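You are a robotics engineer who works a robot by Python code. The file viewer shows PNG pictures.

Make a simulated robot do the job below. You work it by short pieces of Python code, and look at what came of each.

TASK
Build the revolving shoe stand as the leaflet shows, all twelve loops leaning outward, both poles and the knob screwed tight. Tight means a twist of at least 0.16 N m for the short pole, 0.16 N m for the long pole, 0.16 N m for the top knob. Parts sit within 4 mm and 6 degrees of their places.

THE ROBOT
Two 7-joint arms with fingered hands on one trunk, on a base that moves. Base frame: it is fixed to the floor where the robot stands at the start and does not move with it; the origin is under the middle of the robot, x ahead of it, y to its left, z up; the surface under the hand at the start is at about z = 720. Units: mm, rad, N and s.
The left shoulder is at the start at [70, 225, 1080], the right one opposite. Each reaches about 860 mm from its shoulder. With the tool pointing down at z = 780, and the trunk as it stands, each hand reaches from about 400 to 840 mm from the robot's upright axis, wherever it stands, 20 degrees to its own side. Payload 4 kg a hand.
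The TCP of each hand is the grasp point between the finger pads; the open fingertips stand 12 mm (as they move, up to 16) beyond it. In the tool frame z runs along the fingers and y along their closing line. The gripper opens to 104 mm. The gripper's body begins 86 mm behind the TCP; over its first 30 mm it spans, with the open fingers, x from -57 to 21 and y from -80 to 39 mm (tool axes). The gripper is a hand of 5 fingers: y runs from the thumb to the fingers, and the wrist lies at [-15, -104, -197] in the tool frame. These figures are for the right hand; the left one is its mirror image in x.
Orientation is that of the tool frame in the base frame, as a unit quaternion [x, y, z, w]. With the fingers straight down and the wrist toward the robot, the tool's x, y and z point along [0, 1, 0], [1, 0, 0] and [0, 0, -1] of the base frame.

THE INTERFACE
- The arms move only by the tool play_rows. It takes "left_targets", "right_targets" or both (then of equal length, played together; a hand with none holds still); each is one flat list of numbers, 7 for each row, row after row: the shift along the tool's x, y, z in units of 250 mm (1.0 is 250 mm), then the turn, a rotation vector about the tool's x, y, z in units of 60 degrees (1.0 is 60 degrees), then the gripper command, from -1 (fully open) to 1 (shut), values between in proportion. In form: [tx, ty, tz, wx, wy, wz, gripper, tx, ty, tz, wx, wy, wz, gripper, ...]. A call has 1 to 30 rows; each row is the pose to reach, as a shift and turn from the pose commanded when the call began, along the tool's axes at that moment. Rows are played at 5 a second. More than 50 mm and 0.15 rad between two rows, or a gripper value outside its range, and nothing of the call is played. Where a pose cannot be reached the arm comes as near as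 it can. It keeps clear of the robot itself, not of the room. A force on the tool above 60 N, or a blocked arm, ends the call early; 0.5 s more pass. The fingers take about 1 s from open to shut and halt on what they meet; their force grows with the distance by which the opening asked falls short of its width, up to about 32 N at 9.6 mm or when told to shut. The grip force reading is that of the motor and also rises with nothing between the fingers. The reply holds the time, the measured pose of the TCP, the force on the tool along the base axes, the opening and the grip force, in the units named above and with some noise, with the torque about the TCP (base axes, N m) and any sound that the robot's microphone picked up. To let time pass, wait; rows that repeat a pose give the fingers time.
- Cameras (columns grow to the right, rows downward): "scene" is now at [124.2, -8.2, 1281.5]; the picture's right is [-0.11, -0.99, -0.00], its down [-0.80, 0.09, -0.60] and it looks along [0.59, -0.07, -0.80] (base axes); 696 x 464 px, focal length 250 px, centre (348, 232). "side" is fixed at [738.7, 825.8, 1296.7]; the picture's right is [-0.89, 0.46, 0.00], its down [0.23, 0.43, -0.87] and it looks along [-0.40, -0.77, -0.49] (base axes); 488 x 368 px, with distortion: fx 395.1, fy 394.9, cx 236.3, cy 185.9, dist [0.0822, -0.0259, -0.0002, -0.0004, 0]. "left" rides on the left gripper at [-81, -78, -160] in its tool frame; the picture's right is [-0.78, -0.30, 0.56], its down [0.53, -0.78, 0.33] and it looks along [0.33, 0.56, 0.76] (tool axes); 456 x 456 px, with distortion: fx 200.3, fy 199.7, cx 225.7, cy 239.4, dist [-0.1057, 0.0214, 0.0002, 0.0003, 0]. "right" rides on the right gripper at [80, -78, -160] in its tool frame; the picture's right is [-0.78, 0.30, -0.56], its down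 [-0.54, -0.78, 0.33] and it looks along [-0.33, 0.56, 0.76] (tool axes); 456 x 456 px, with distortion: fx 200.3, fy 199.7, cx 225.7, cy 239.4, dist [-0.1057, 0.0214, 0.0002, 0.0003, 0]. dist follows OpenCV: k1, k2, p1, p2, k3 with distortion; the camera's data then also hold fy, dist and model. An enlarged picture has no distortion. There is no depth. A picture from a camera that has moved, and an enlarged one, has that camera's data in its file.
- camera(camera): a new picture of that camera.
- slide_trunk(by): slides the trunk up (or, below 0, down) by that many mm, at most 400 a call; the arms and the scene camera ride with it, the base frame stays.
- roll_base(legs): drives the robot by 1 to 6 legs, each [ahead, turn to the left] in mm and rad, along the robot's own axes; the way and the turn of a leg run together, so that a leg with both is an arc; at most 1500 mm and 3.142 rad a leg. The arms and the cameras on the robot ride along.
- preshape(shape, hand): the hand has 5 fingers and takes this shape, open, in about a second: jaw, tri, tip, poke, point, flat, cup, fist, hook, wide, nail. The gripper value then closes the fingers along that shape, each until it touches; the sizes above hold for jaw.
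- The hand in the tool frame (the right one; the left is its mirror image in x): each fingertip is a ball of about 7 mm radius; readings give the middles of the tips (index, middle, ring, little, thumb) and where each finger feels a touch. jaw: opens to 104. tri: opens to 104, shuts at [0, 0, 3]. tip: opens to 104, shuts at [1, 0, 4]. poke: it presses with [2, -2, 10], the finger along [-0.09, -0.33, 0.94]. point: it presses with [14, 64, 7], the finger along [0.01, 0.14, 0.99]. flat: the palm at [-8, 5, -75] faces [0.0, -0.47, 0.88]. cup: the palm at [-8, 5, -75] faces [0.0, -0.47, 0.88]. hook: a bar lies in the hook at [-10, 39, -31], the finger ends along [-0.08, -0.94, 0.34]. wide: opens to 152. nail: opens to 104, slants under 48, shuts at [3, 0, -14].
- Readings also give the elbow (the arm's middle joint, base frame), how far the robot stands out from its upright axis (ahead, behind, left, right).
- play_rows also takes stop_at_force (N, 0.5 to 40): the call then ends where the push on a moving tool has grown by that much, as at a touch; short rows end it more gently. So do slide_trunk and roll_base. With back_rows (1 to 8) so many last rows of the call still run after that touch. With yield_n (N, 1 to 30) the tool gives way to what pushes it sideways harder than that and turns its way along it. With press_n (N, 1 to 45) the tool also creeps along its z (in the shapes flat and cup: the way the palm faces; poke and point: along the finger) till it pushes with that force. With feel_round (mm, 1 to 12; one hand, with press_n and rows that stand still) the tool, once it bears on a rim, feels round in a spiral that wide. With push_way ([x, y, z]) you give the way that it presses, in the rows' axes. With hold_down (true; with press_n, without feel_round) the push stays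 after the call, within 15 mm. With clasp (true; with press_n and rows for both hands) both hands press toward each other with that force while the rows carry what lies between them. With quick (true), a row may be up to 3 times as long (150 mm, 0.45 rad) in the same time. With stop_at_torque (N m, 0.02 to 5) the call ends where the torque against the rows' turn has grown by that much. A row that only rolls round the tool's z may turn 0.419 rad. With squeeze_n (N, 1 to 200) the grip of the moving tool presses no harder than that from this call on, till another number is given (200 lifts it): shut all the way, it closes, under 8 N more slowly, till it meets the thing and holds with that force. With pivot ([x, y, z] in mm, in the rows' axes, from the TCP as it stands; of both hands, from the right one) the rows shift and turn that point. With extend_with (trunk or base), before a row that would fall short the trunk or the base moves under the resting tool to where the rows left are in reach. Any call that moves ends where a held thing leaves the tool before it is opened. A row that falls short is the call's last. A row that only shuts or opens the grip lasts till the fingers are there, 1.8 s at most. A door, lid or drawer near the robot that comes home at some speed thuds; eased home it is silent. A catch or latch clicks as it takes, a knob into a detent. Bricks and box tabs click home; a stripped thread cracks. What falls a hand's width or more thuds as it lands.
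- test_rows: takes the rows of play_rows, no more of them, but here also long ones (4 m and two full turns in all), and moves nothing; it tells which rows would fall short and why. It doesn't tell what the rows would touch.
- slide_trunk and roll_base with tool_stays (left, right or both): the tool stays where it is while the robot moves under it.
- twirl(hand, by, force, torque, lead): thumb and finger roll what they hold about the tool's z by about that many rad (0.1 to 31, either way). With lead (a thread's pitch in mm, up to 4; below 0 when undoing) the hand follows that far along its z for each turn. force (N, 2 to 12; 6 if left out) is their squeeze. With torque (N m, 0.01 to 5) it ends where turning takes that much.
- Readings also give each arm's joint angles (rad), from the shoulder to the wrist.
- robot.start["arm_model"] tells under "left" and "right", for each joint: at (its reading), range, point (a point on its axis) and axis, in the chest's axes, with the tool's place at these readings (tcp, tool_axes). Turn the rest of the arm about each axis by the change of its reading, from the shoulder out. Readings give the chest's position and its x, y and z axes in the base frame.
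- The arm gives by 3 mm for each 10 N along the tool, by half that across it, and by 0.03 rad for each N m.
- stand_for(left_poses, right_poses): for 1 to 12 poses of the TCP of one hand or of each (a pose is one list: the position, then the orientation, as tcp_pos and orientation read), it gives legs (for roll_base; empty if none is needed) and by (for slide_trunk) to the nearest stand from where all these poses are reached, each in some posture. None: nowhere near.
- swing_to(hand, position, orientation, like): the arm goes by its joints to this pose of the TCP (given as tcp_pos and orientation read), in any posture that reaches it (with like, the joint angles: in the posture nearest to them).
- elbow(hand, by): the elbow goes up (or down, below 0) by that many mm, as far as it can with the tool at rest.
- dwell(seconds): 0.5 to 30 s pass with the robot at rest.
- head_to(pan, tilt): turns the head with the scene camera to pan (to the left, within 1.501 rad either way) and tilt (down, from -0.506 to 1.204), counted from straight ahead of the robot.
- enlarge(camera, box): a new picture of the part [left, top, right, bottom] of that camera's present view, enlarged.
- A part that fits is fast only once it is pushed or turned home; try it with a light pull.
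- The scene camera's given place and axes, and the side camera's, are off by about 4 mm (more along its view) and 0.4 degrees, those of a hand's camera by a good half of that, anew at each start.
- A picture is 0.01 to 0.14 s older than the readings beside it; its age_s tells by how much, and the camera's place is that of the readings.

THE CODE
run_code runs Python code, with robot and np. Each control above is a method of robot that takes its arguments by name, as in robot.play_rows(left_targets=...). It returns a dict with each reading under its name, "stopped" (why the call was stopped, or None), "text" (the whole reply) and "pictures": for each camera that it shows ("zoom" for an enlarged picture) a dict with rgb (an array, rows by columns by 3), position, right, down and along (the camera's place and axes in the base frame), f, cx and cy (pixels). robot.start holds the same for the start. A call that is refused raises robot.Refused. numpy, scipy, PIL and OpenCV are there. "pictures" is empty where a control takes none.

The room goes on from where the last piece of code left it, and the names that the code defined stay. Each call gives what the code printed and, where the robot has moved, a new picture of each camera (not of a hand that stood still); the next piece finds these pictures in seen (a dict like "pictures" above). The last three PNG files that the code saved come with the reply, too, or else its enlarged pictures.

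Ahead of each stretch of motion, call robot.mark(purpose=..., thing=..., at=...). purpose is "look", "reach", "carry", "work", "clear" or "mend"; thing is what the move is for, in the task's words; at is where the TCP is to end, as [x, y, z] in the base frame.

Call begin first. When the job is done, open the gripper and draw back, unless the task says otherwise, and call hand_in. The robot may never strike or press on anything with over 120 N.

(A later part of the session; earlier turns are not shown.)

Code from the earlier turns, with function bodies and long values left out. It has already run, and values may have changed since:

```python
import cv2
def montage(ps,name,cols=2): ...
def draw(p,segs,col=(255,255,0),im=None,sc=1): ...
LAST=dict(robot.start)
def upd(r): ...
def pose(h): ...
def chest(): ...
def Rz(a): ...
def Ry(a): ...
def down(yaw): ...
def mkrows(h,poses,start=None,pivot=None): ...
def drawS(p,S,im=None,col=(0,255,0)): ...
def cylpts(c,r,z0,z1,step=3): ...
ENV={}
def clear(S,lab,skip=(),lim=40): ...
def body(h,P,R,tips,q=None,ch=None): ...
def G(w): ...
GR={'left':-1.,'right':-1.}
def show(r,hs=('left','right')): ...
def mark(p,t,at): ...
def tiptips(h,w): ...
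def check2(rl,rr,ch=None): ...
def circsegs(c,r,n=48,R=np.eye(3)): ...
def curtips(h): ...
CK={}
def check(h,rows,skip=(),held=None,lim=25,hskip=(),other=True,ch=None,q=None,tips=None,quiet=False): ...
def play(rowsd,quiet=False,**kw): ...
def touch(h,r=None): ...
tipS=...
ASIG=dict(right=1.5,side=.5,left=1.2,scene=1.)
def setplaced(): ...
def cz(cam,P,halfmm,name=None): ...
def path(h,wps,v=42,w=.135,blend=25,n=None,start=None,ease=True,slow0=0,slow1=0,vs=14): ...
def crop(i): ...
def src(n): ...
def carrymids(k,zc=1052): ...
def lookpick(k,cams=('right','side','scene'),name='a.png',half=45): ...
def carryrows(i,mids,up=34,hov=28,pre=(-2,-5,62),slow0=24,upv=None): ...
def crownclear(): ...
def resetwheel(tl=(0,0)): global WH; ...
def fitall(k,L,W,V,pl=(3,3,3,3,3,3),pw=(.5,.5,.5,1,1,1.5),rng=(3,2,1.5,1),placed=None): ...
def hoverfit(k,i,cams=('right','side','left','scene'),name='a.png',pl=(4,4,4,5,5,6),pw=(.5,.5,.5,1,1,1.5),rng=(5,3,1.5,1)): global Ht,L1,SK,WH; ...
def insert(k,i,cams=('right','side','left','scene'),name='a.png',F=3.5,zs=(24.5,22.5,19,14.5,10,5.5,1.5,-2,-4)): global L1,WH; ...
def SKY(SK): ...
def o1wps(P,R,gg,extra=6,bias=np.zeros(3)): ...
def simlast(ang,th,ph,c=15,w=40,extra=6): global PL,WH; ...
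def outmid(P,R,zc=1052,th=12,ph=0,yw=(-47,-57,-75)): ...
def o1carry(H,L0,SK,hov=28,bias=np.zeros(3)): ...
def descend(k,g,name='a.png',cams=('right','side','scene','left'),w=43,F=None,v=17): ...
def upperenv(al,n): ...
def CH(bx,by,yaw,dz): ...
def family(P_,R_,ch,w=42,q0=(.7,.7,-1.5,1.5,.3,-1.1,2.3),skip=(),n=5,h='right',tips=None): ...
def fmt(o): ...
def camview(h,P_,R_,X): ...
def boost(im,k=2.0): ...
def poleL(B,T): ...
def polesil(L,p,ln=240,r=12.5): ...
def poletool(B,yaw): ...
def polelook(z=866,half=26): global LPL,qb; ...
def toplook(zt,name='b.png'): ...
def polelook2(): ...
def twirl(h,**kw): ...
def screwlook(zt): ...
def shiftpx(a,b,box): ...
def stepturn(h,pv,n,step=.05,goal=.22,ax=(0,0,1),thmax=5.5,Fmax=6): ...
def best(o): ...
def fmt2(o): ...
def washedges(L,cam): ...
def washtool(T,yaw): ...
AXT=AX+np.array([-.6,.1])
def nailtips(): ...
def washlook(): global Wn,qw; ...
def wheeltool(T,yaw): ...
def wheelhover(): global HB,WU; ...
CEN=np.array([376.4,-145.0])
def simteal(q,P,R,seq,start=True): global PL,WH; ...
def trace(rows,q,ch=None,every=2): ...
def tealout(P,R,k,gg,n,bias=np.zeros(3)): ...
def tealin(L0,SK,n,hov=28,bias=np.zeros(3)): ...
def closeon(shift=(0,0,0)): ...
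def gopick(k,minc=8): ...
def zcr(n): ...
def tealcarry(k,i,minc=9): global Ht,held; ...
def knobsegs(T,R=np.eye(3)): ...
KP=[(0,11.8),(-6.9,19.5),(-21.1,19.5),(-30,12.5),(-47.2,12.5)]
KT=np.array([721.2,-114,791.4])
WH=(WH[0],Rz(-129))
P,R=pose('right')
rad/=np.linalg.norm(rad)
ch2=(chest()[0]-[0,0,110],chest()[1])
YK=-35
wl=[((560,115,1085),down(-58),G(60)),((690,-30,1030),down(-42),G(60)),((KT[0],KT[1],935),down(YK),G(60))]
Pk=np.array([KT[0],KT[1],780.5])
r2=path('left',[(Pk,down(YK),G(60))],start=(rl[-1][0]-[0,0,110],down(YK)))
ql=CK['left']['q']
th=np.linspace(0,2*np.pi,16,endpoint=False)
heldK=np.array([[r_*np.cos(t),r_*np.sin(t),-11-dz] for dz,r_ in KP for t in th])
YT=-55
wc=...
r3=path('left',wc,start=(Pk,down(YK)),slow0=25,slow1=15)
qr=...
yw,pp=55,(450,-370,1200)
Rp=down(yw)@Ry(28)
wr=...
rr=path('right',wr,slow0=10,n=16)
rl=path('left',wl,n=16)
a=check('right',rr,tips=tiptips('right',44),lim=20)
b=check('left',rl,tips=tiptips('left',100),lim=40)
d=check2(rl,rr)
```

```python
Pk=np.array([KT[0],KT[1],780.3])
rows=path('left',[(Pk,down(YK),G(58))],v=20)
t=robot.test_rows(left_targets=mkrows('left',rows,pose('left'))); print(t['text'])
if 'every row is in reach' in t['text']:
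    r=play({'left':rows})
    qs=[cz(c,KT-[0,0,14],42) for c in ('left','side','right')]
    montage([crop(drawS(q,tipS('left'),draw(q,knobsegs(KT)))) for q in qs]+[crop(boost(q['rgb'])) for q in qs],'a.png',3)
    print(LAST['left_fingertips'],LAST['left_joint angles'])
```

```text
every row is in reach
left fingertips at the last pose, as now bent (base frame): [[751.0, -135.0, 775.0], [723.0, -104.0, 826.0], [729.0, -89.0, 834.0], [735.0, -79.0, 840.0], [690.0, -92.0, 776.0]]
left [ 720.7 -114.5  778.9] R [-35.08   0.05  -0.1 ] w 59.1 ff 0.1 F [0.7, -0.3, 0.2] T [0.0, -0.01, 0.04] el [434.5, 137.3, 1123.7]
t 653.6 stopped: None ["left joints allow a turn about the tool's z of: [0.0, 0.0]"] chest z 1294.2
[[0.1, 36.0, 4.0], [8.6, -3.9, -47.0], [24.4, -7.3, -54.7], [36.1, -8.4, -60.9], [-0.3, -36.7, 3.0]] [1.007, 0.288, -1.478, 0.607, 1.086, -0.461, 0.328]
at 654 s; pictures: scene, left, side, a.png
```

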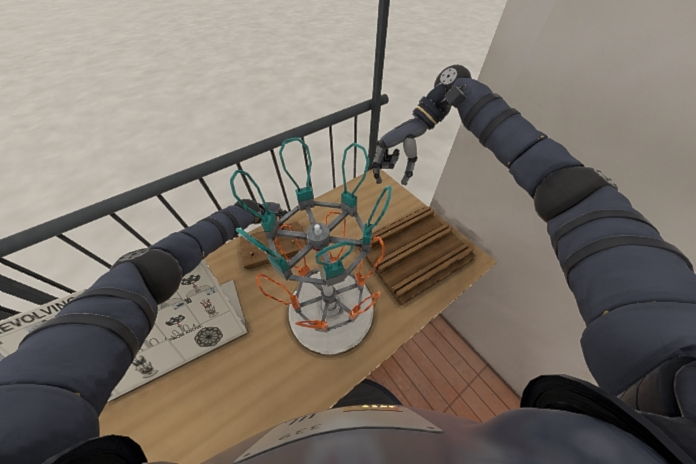

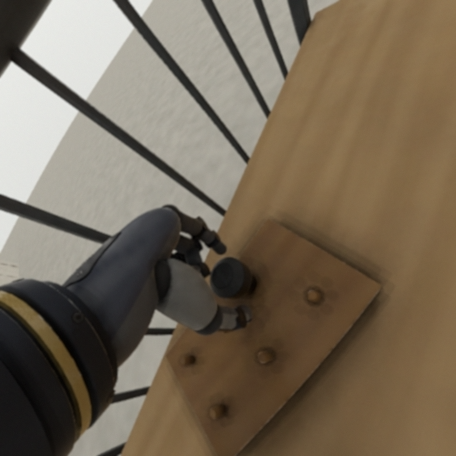

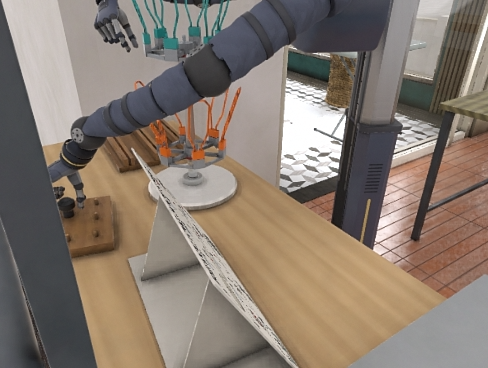

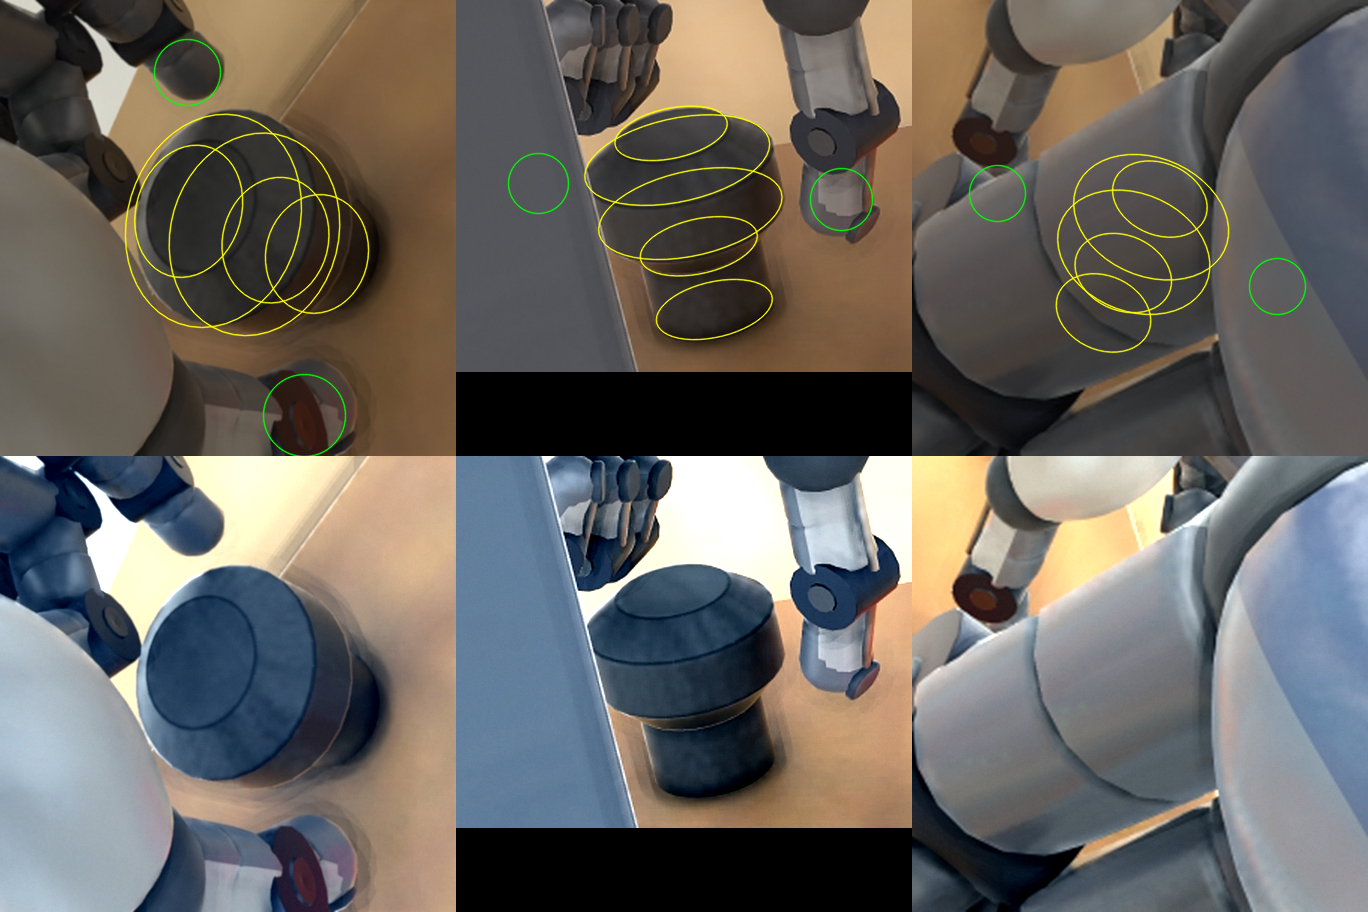

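```python
P,R=pose('left'); d=R@np.array([-1.2,-1.0,-0.6])
r=play({'left':[(P+d,R,GR['left']),(P+d,R,1.),(P+d,R,1.)]},squeeze_n=14); print(touch('left'),LAST['left_fingertips'])
qs=[cz(c,KT-[0,0,14],42) for c in ('left','side')]
montage([crop(drawS(q,tipS('left'),draw(q,knobsegs(KT)))) for q in qs]+[crop(boost(q['rgb'])) for q in qs],'a.png',4)
```

```text
left [ 720.6 -113.4  780.2] R [-35.08  -0.15   0.05] w 30.4 ff 14.4 F [1.1, -0.7, -0.3] T [-0.01, 0.0, 0.0] el [436.2, 139.4, 1125.3]
t 655.8 stopped: None ["left joints allow a turn about the tool's z of: [0.0, 0.0]"] chest z 1294.2
[[1.1, 19.0, 4.4], None, None, None, [-0.2, -21.1, 3.0]] [[1.4, 23.0, 3.2], [8.5, -4.1, -55.6], [24.6, -5.9, -62.2], [35.7, -7.8, -67.8], [1.0, -25.6, 3.1]]
at 656 s; pictures: scene, left, side, a.png
```

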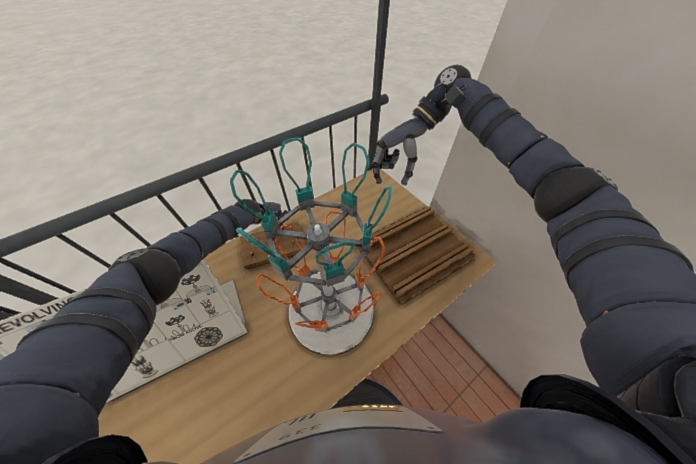

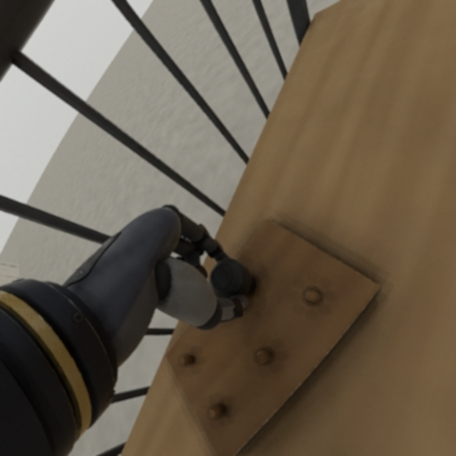

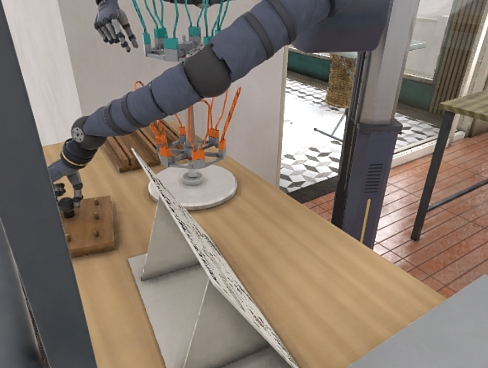

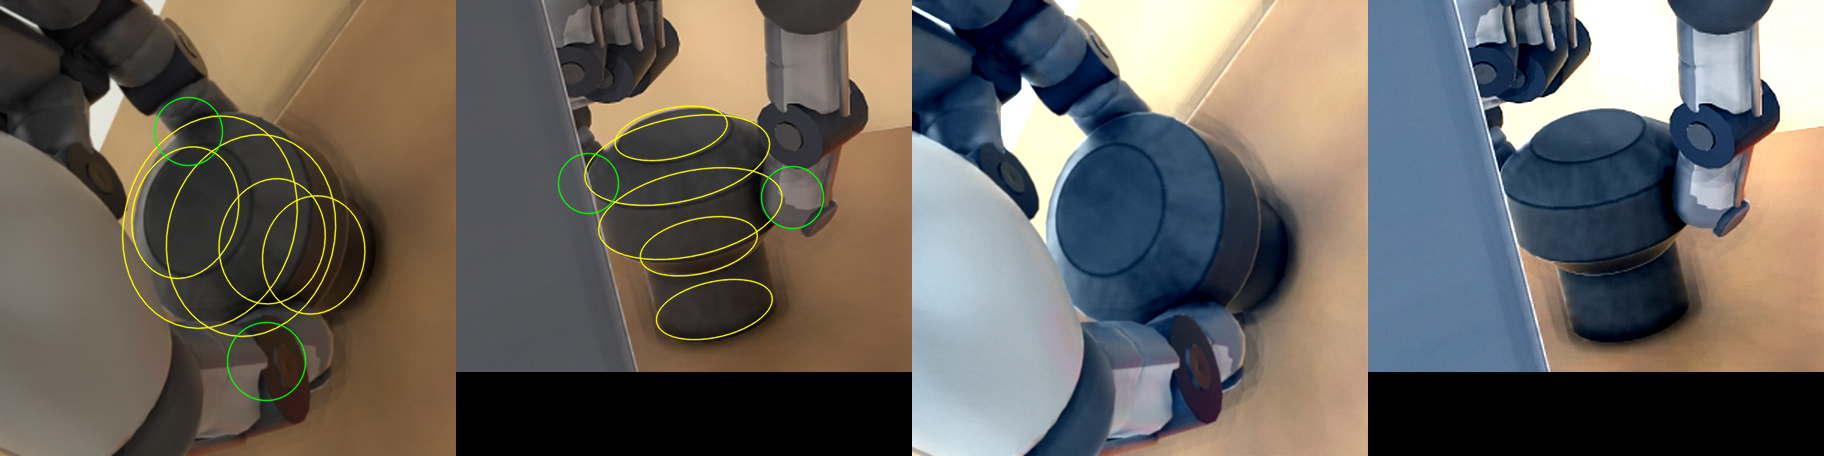

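```python
P,R=pose('left')
def handzoom(h,X,half):
    P_,R_=pose(h); return cz(h,P_+R_@np.array(X,float),half)
REFK=handzoom('left',[0,-1,12],36)
YT=-55
wc=[(P+[0,0,40],R),((705,-105,1120),down(-45)),((590,-120,1292),down(-60)),((420,-140,1314),down(-62)),((AXT[0],AXT[1],1272),down(-58)),((AXT[0]+.5,AXT[1]-.8,1189),down(YT))]
r3=path('left',wc,slow0=25,slow1=15)
ENV.pop('knob',None)
ok=check('left',r3[2:],tips=curtips('left'),held=heldK,lim=40)
t=robot.test_rows(left_targets=mkrows('left',r3,pose('left'))); print(t['text'])
if ok and 'every row is in reach' in t['text']:
    mark('carry','top knob',r3[-1][0]); r=play({'left':r3}); print(touch('left'),LAST['left_fingertips'],LAST['left_joint angles'])
    S0=np.r_[AXT[:2],1150]
    qs=[cz(c,S0,40) for c in ('left','side','right','scene')]
    montage([crop(q['rgb']) for q in qs]+[REFK['rgb'],handzoom('left',[0,-1,12],36)['rgb']],'a.png',4)
```

```text
left 24 rows; ik err 0.2 joint margin 0.22 j 4 q [ 1.74  0.59 -1.39  2.29  1.26 -1.43  1.19] elbow [ 479.25  218.18 1345.81] 
   {'block*': (33.1, 'held', 0.0), 'pT3*': (28.3, 'held', 15.0), 'lp*': (11.3, 'held', 23.0), 'wh*': (26.7, 'held', 23.0), 'lp': (38.2, 'f0', 23.0)}
every row is in reach
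left fingertips at the last pose, as now bent (base frame): [[391.0, -165.0, 1186.0], [382.0, -139.0, 1245.0], [393.0, -127.0, 1252.0], [402.0, -121.0, 1258.0], [362.0, -126.0, 1187.0]]
left [ 377.1 -147.8 1189.9] R [-54.72   0.18  -0.18] w 31.7 ff 14.3 F [1.4, 0.5, 1.0] T [0.01, 0.02, -0.02] el [479.7, 215.3, 1348.6]
t 661.5 stopped: None ["left joints allow a turn about the tool's z of: [3.84, -2.443]"] chest z 1297.1
[[0.1, 18.1, 3.7], None, None, None, [-1.7, -21.9, 3.2]] [[0.3, 22.4, 3.9], [9.3, -3.5, -59.4], [24.8, -4.3, -65.7], [37.7, -5.0, -70.8], [0.4, -26.6, 3.1]] [1.731, 0.583, -1.386, 2.279, 1.26, -1.436, 1.192]
at 661 s; pictures: scene, left, side, a.png
```

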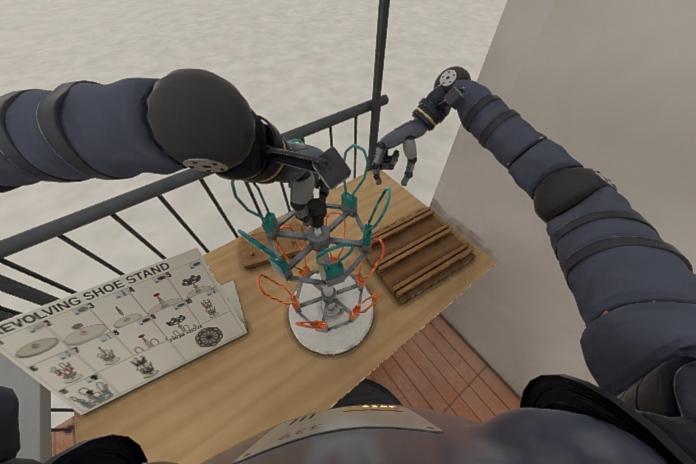

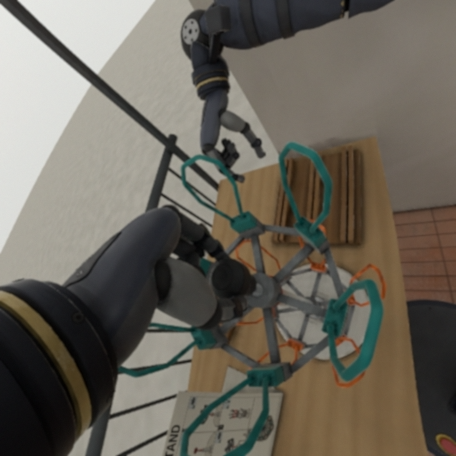

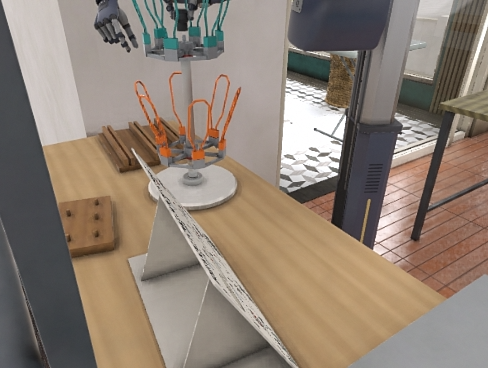

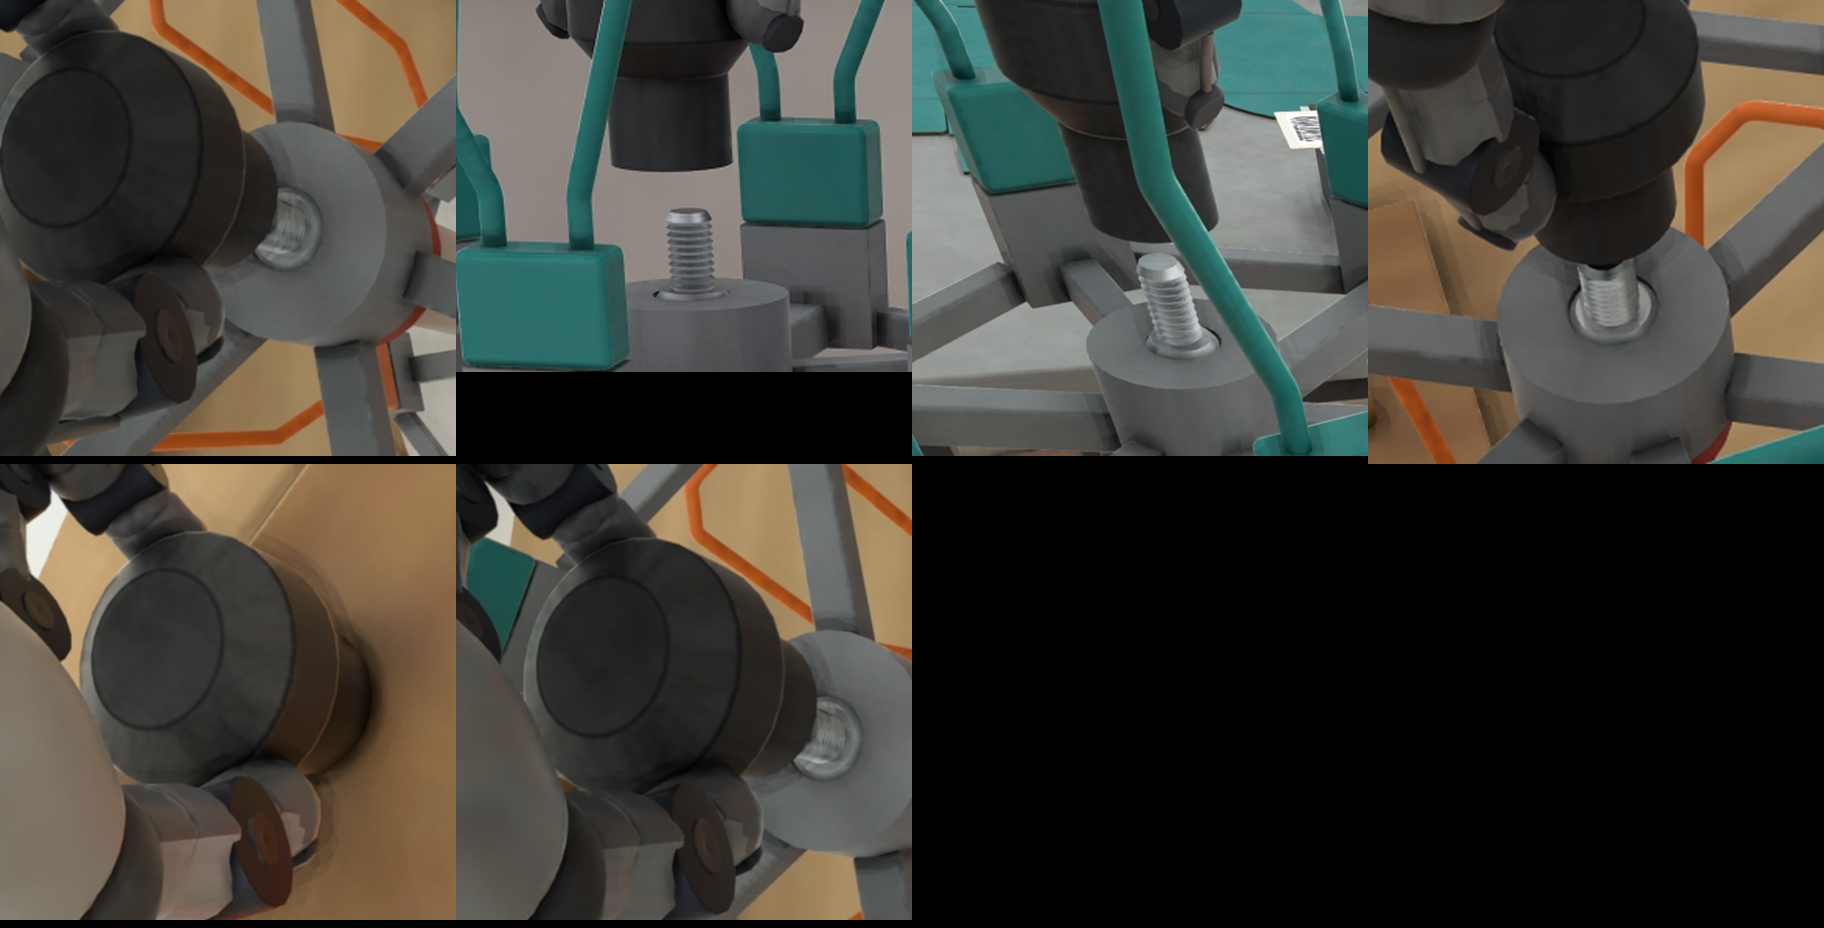

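```python
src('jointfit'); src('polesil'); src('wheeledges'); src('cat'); print(ASIG)
QS={c:cz(c,np.r_[AXT[:2],1148],26) for c in ('side','right','scene','left')}
def big(q,sg=(),sg2=(),sc=2,bo=True):
    im=cv2.resize(boost(q['rgb']) if bo else q['rgb'].astype('uint8'),None,fx=sc,fy=sc,interpolation=cv2.INTER_CUBIC)
    im=draw(q,sg,im=im,sc=sc); im=draw(q,sg2,(0,255,0),im=im,sc=sc)
    w=im.shape[1]; return im[:int(456*sc),(w-int(456*sc))//2:][:,:int(456*sc)]
def studsegs(A,z=1143.7): return circsegs(np.r_[A[:2],z],3.7)+circsegs(np.r_[A[:2],z-1.2],4.9)+circsegs(np.r_[A[:2],z-16.1],7)
KTh=np.array([378.5,-147,1189.9+11])
montage([big(QS[c],knobsegs(KTh),studsegs(AXT)) for c in QS],'a.png',2)
```

```text
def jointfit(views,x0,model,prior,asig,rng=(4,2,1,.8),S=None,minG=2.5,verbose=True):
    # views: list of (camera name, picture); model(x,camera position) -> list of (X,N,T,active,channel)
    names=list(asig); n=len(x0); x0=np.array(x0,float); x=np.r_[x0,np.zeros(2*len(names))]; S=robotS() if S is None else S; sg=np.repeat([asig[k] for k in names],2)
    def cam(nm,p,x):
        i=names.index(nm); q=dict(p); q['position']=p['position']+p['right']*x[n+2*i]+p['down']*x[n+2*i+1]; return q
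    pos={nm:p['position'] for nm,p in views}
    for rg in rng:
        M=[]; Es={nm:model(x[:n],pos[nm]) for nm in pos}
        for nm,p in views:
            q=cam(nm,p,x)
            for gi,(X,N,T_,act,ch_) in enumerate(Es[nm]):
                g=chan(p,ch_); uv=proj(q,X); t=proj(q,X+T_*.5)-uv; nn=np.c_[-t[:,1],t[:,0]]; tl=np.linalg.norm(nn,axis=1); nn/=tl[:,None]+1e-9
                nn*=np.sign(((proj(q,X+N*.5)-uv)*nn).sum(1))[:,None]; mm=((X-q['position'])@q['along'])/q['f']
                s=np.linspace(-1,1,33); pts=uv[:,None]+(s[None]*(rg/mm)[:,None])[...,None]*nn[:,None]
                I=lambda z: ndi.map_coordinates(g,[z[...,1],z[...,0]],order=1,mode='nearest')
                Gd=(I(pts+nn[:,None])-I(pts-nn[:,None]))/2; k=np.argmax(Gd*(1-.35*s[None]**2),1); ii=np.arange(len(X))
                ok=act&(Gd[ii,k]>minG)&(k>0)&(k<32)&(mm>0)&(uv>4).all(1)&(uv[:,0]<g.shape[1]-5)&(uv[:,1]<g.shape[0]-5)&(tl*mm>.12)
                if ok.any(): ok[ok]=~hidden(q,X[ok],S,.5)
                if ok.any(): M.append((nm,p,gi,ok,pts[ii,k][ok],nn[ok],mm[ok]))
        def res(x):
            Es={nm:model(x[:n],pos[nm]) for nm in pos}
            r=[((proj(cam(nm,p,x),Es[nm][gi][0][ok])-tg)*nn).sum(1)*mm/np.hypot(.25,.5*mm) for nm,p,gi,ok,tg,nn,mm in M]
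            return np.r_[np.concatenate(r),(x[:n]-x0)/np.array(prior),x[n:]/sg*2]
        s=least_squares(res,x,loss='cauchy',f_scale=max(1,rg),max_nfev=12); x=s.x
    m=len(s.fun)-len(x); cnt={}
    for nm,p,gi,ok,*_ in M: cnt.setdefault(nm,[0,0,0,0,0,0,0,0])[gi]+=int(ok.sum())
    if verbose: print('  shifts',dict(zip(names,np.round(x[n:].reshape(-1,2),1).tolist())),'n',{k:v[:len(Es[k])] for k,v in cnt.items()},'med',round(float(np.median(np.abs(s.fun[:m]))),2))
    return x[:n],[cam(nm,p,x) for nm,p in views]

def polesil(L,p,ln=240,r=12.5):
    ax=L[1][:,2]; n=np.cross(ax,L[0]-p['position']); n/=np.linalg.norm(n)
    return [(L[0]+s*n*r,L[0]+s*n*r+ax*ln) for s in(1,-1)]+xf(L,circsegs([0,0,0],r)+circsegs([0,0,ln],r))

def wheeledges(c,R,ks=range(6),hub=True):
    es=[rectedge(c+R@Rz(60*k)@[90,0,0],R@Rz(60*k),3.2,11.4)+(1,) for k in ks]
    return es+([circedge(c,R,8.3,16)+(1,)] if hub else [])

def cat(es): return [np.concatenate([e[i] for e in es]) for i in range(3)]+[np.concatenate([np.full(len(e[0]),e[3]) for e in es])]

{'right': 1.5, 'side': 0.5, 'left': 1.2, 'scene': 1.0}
at 661 s; pictures: a.png
```

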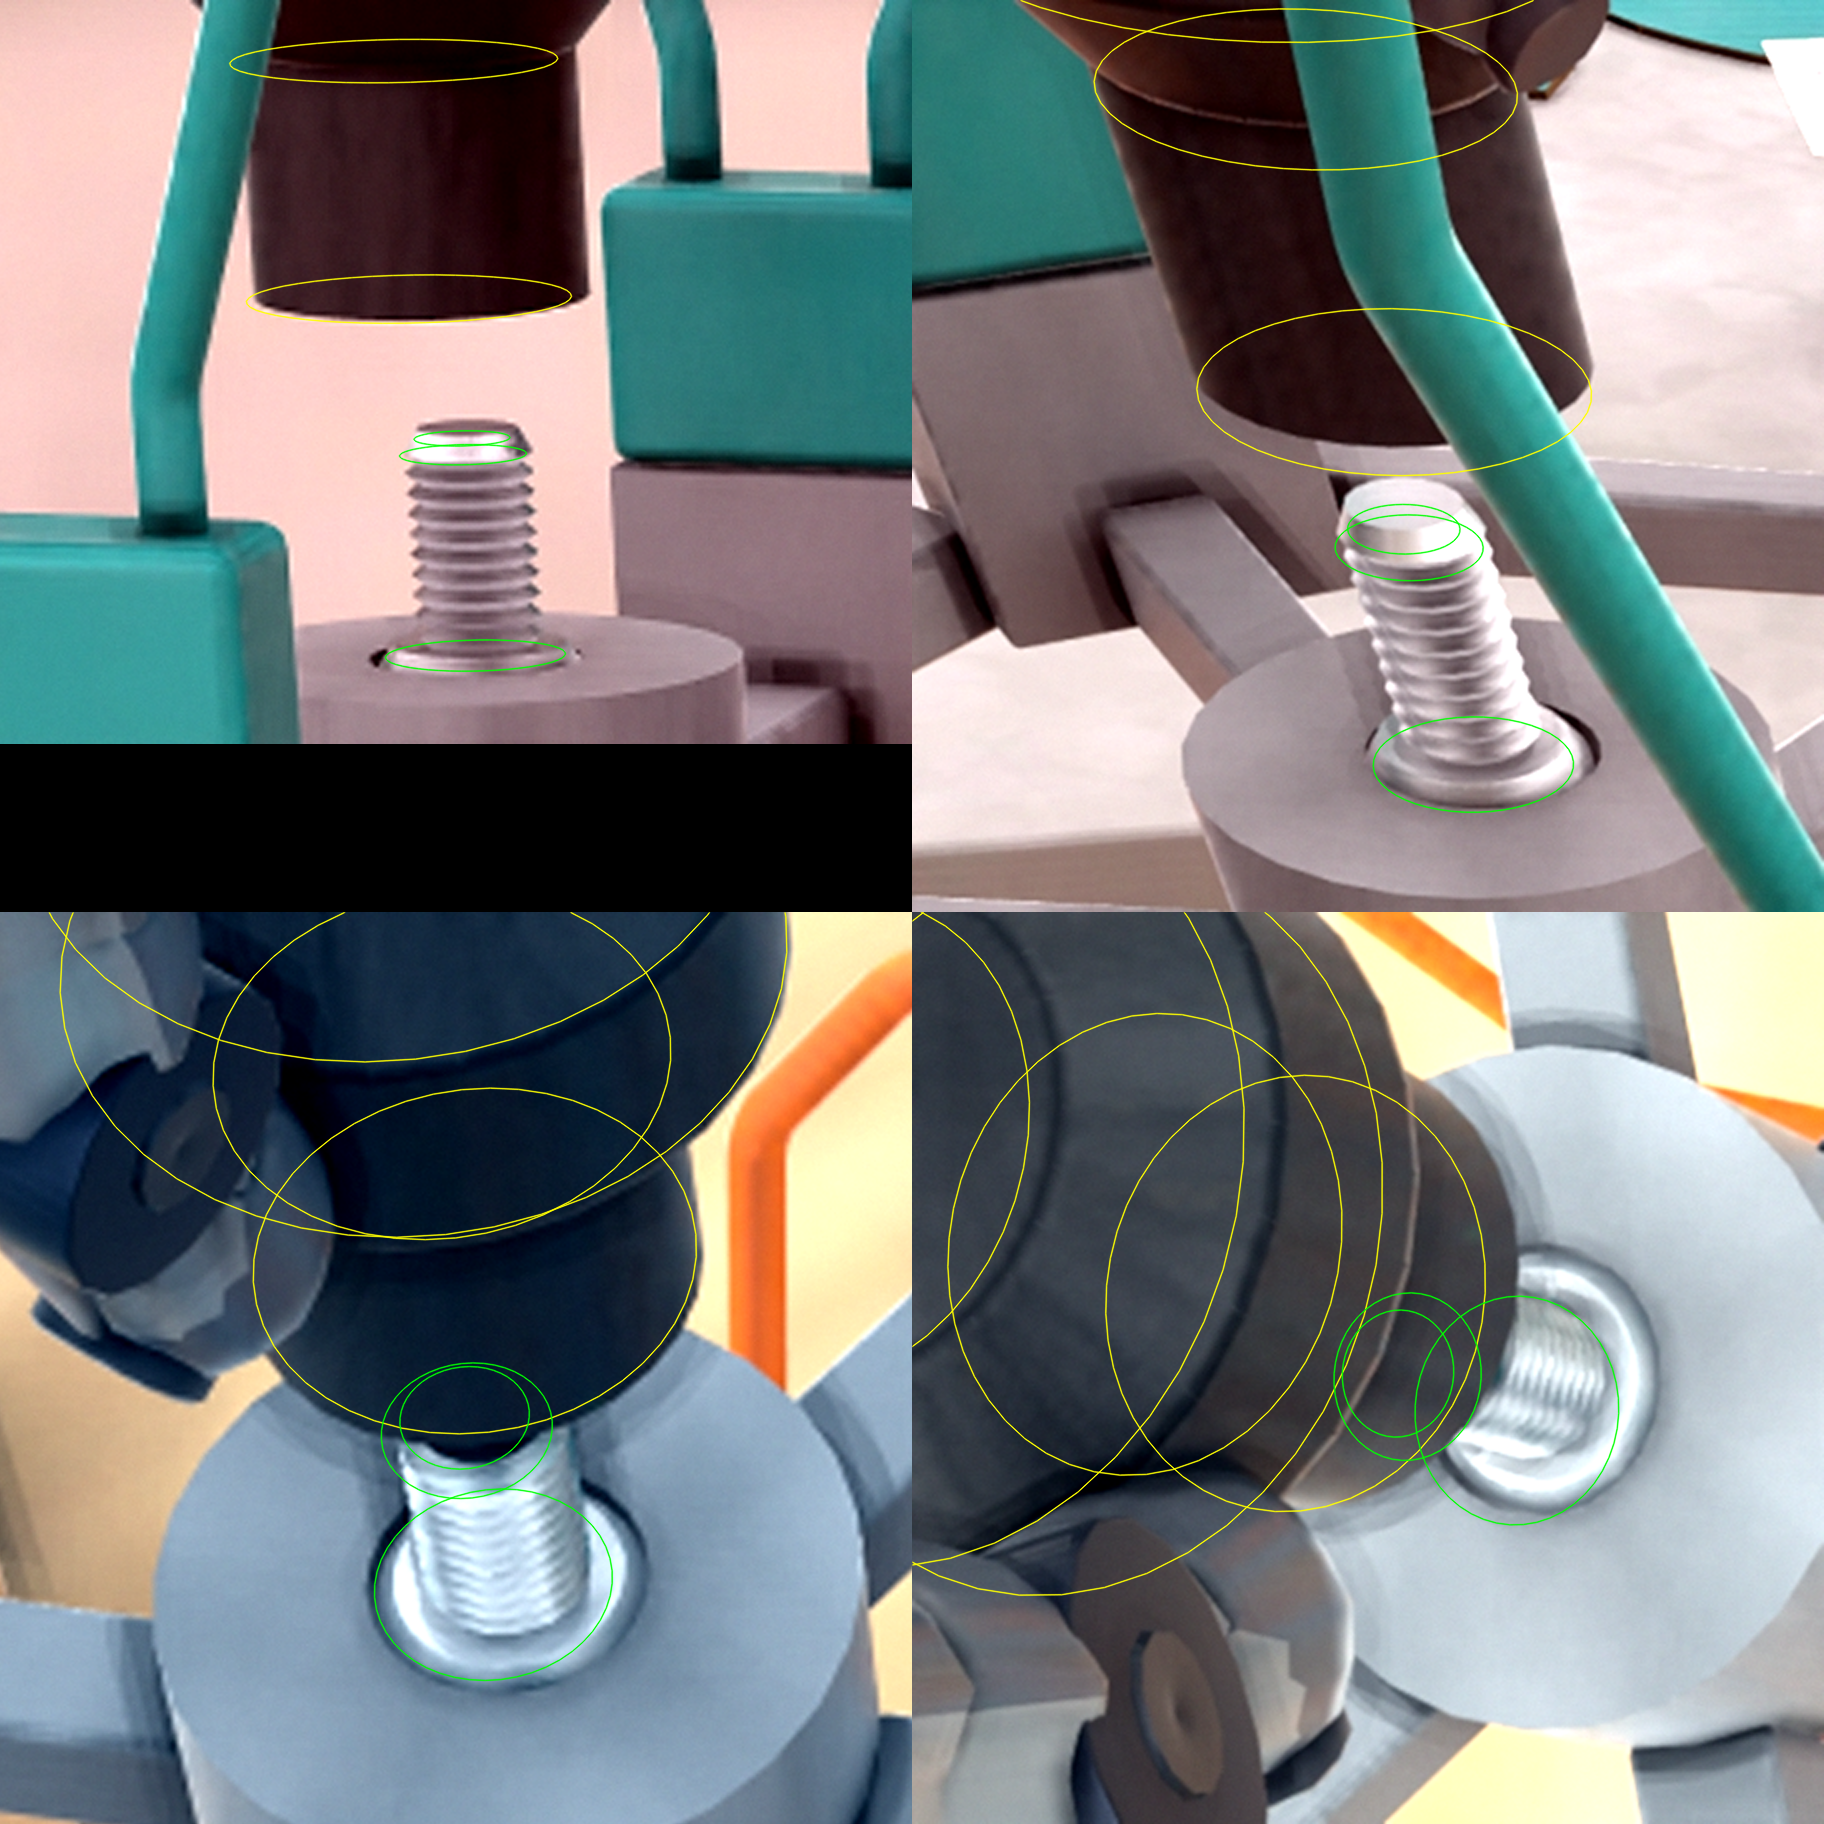

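```python
KP=[(0,11.8),(-6.9,20),(-21.1,20),(-29,12.85),(-47.2,12.85)]
P,R=pose('left'); d=np.array([-2.4,1.75,-6.2])
r=play({'left':[(P+d*[.8,.8,.5],R,1.),(P+d,R,1.)]})
KTh=np.r_[AXT[:2],1144.7+3+47.2]
def studsegs(A,z=1144.7): return circsegs(np.r_[A[:2],z],3.7)+circsegs(np.r_[A[:2],z-2],4.9)+circsegs(np.r_[A[:2],1127.7],8.2)
QS={c:cz(c,np.r_[AXT[:2],1145],24) for c in ('side','right','scene','left')}
montage([big(QS[c],knobsegs(KTh),studsegs(AXT)) for c in QS],'a.png',2)
```

```text
left [ 374.7 -146.5 1185.2] R [-54.62   0.47  -0.33] w 31.6 ff 14.3 F [0.5, 0.3, -0.4] T [0.03, 0.02, -0.02] el [479.3, 217.5, 1339.6]
t 662.1 stopped: None ["left joints allow a turn about the tool's z of: [3.84, -2.443]"] chest z 1297.1
at 662 s; pictures: scene, left, side, a.png
```

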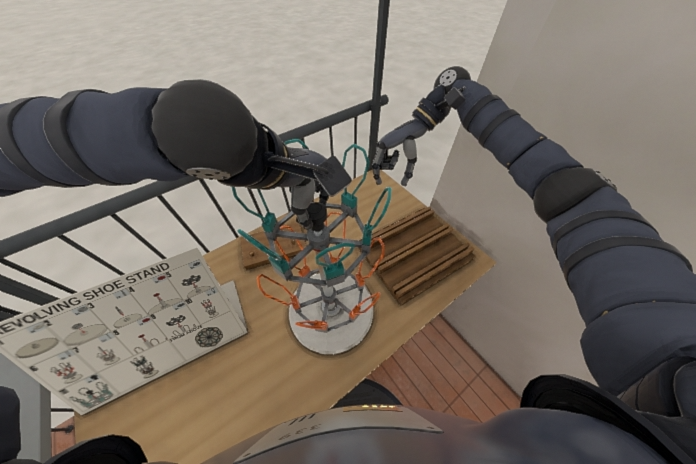

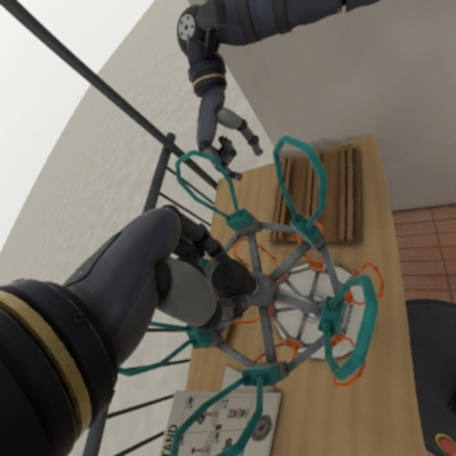

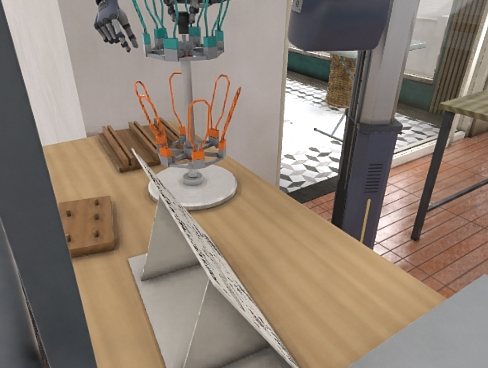

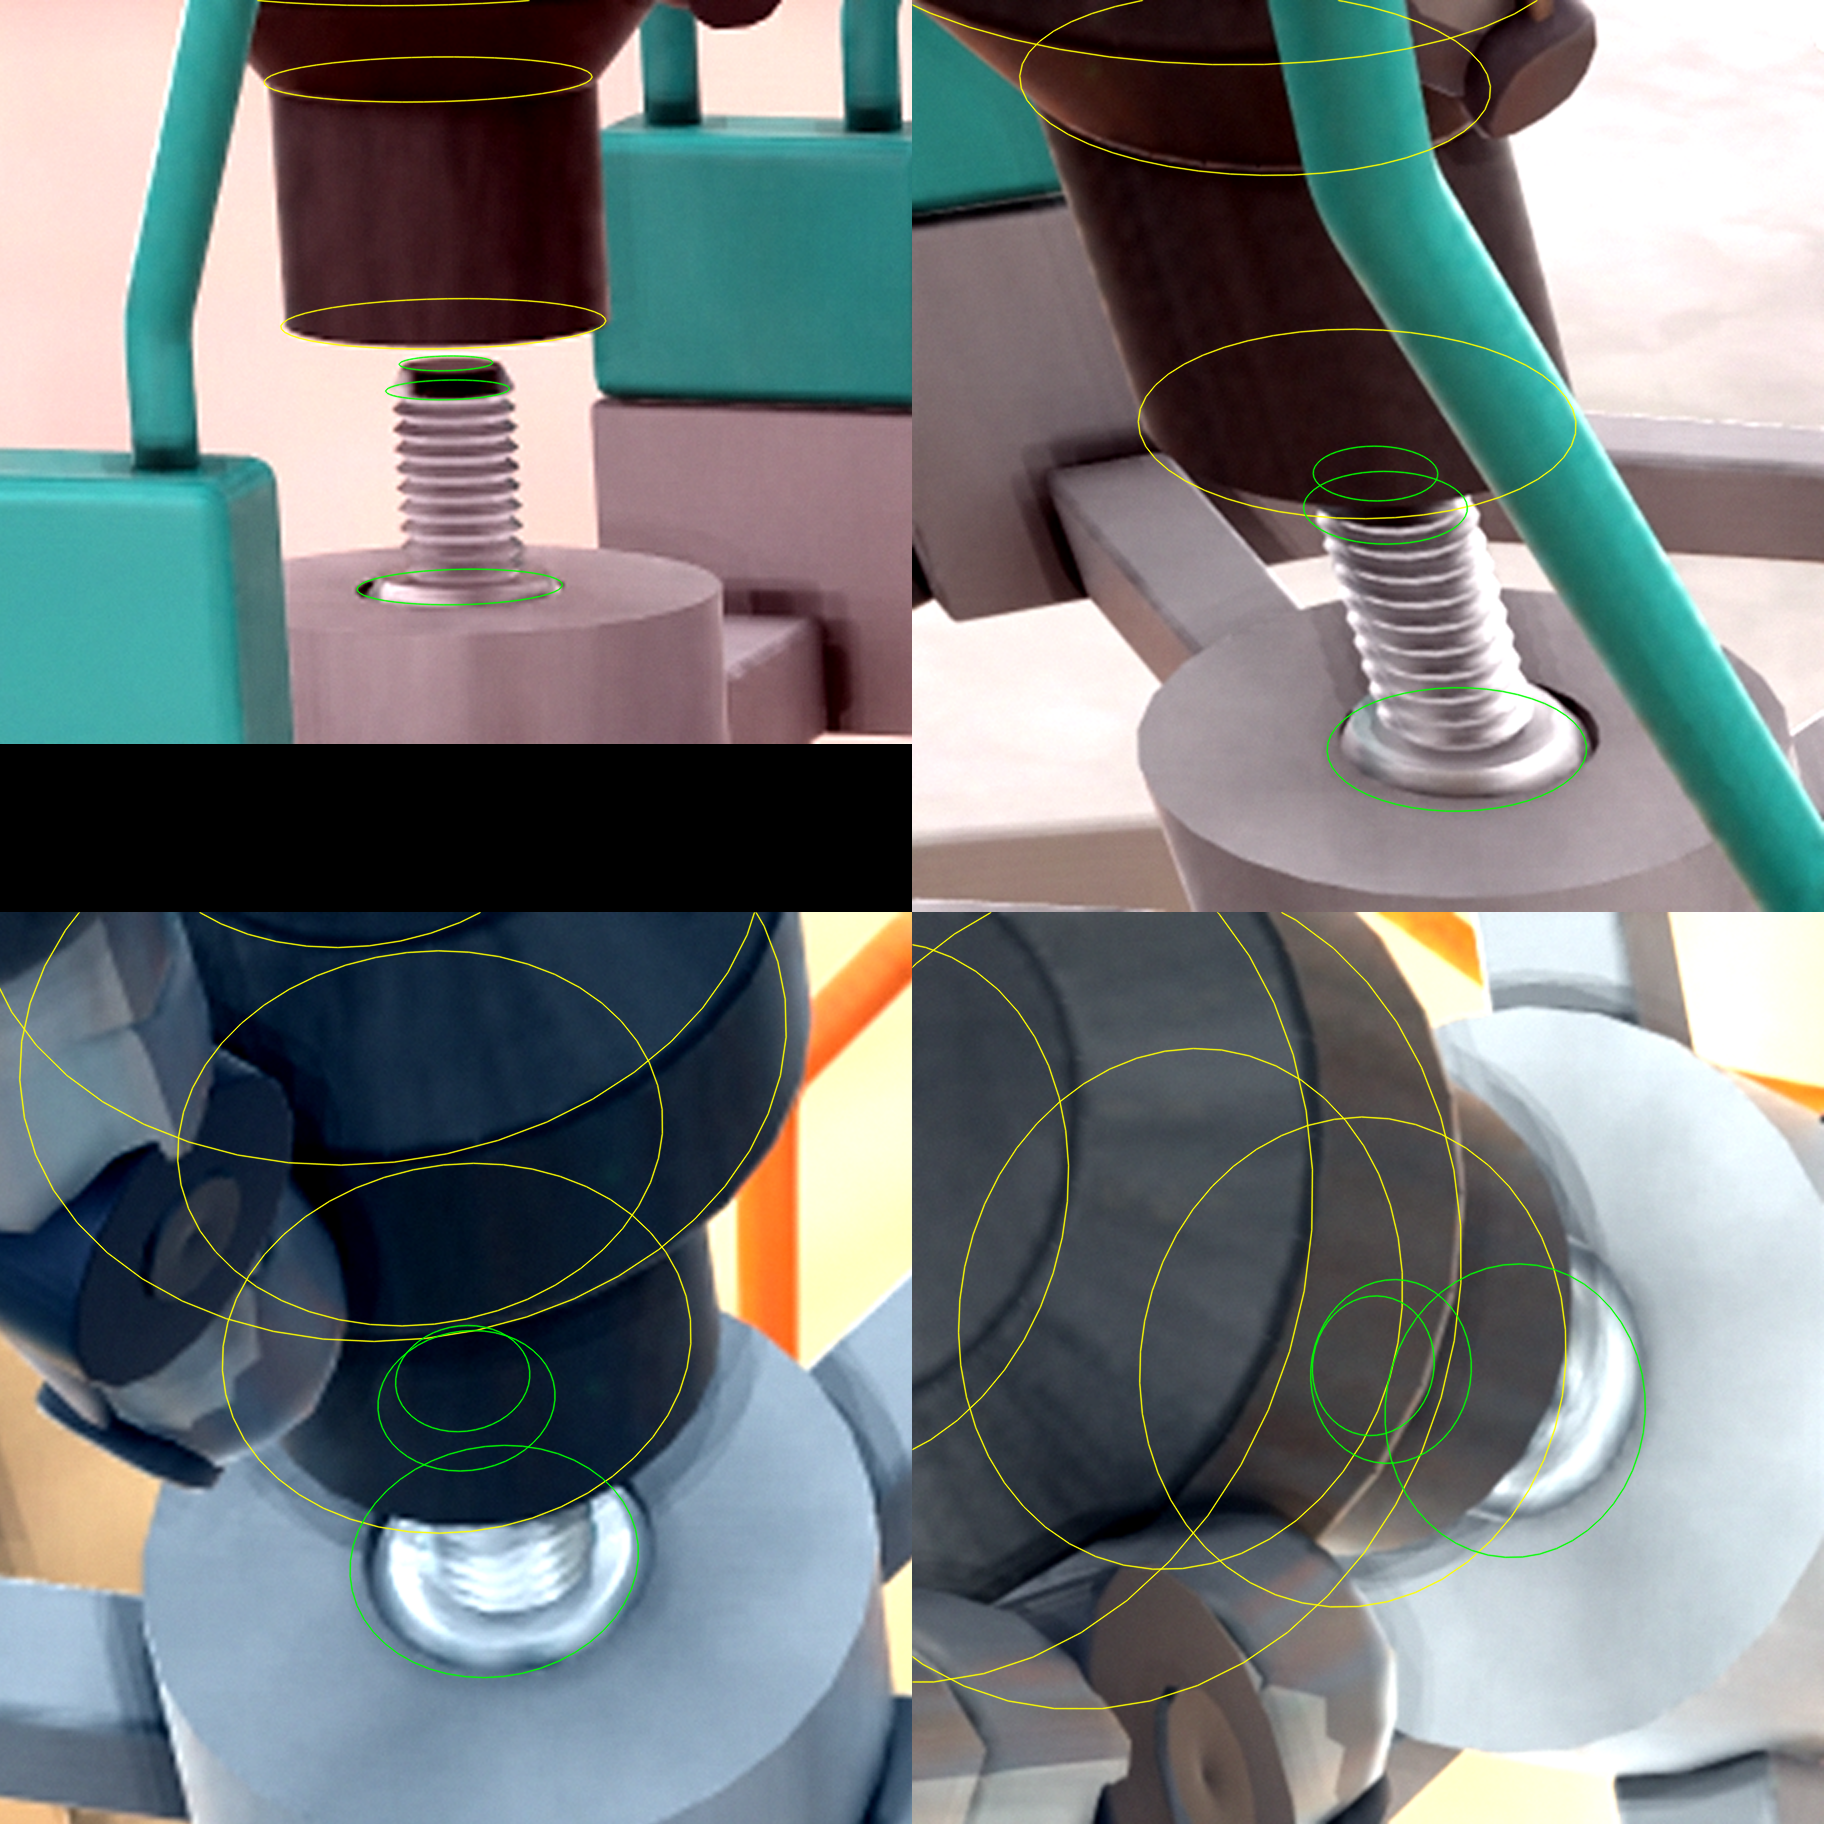

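```python
P,R=pose('left'); c=np.array([.2,.45,0])
mark('work','top knob',P+[0,0,-12])
r=play({'left':[(P+c+[0,0,-z],R,1.) for z in (1.5,4,7,10,12.5,14)]},stop_at_force=3); print(touch('left'))
def looktop(z=1145,half=28,cams=('side','right','scene'),name='a.png'):
    Q={c:cz(c,np.r_[AXT[:2],z],half) for c in cams}
    montage([big(Q[c],[],[],sc=1.3) for c in Q],name,len(cams)); return Q
Q0=looktop()
```

```text
left [ 374.3 -144.9 1170.3] R [-54.73   0.21  -0.29] w 31.7 ff 14.5 F [0.7, -0.1, 2.1] T [-0.03, -0.02, 0.01] el [479.7, 215.7, 1335.3]
t 663.6 stopped: None ["left joints allow a turn about the tool's z of: [4.014, -2.443]"] chest z 1297.2
[[0.6, 18.1, 3.3], None, None, None, [-1.1, -20.9, 3.0]]
at 664 s; pictures: scene, left, side, a.png
```

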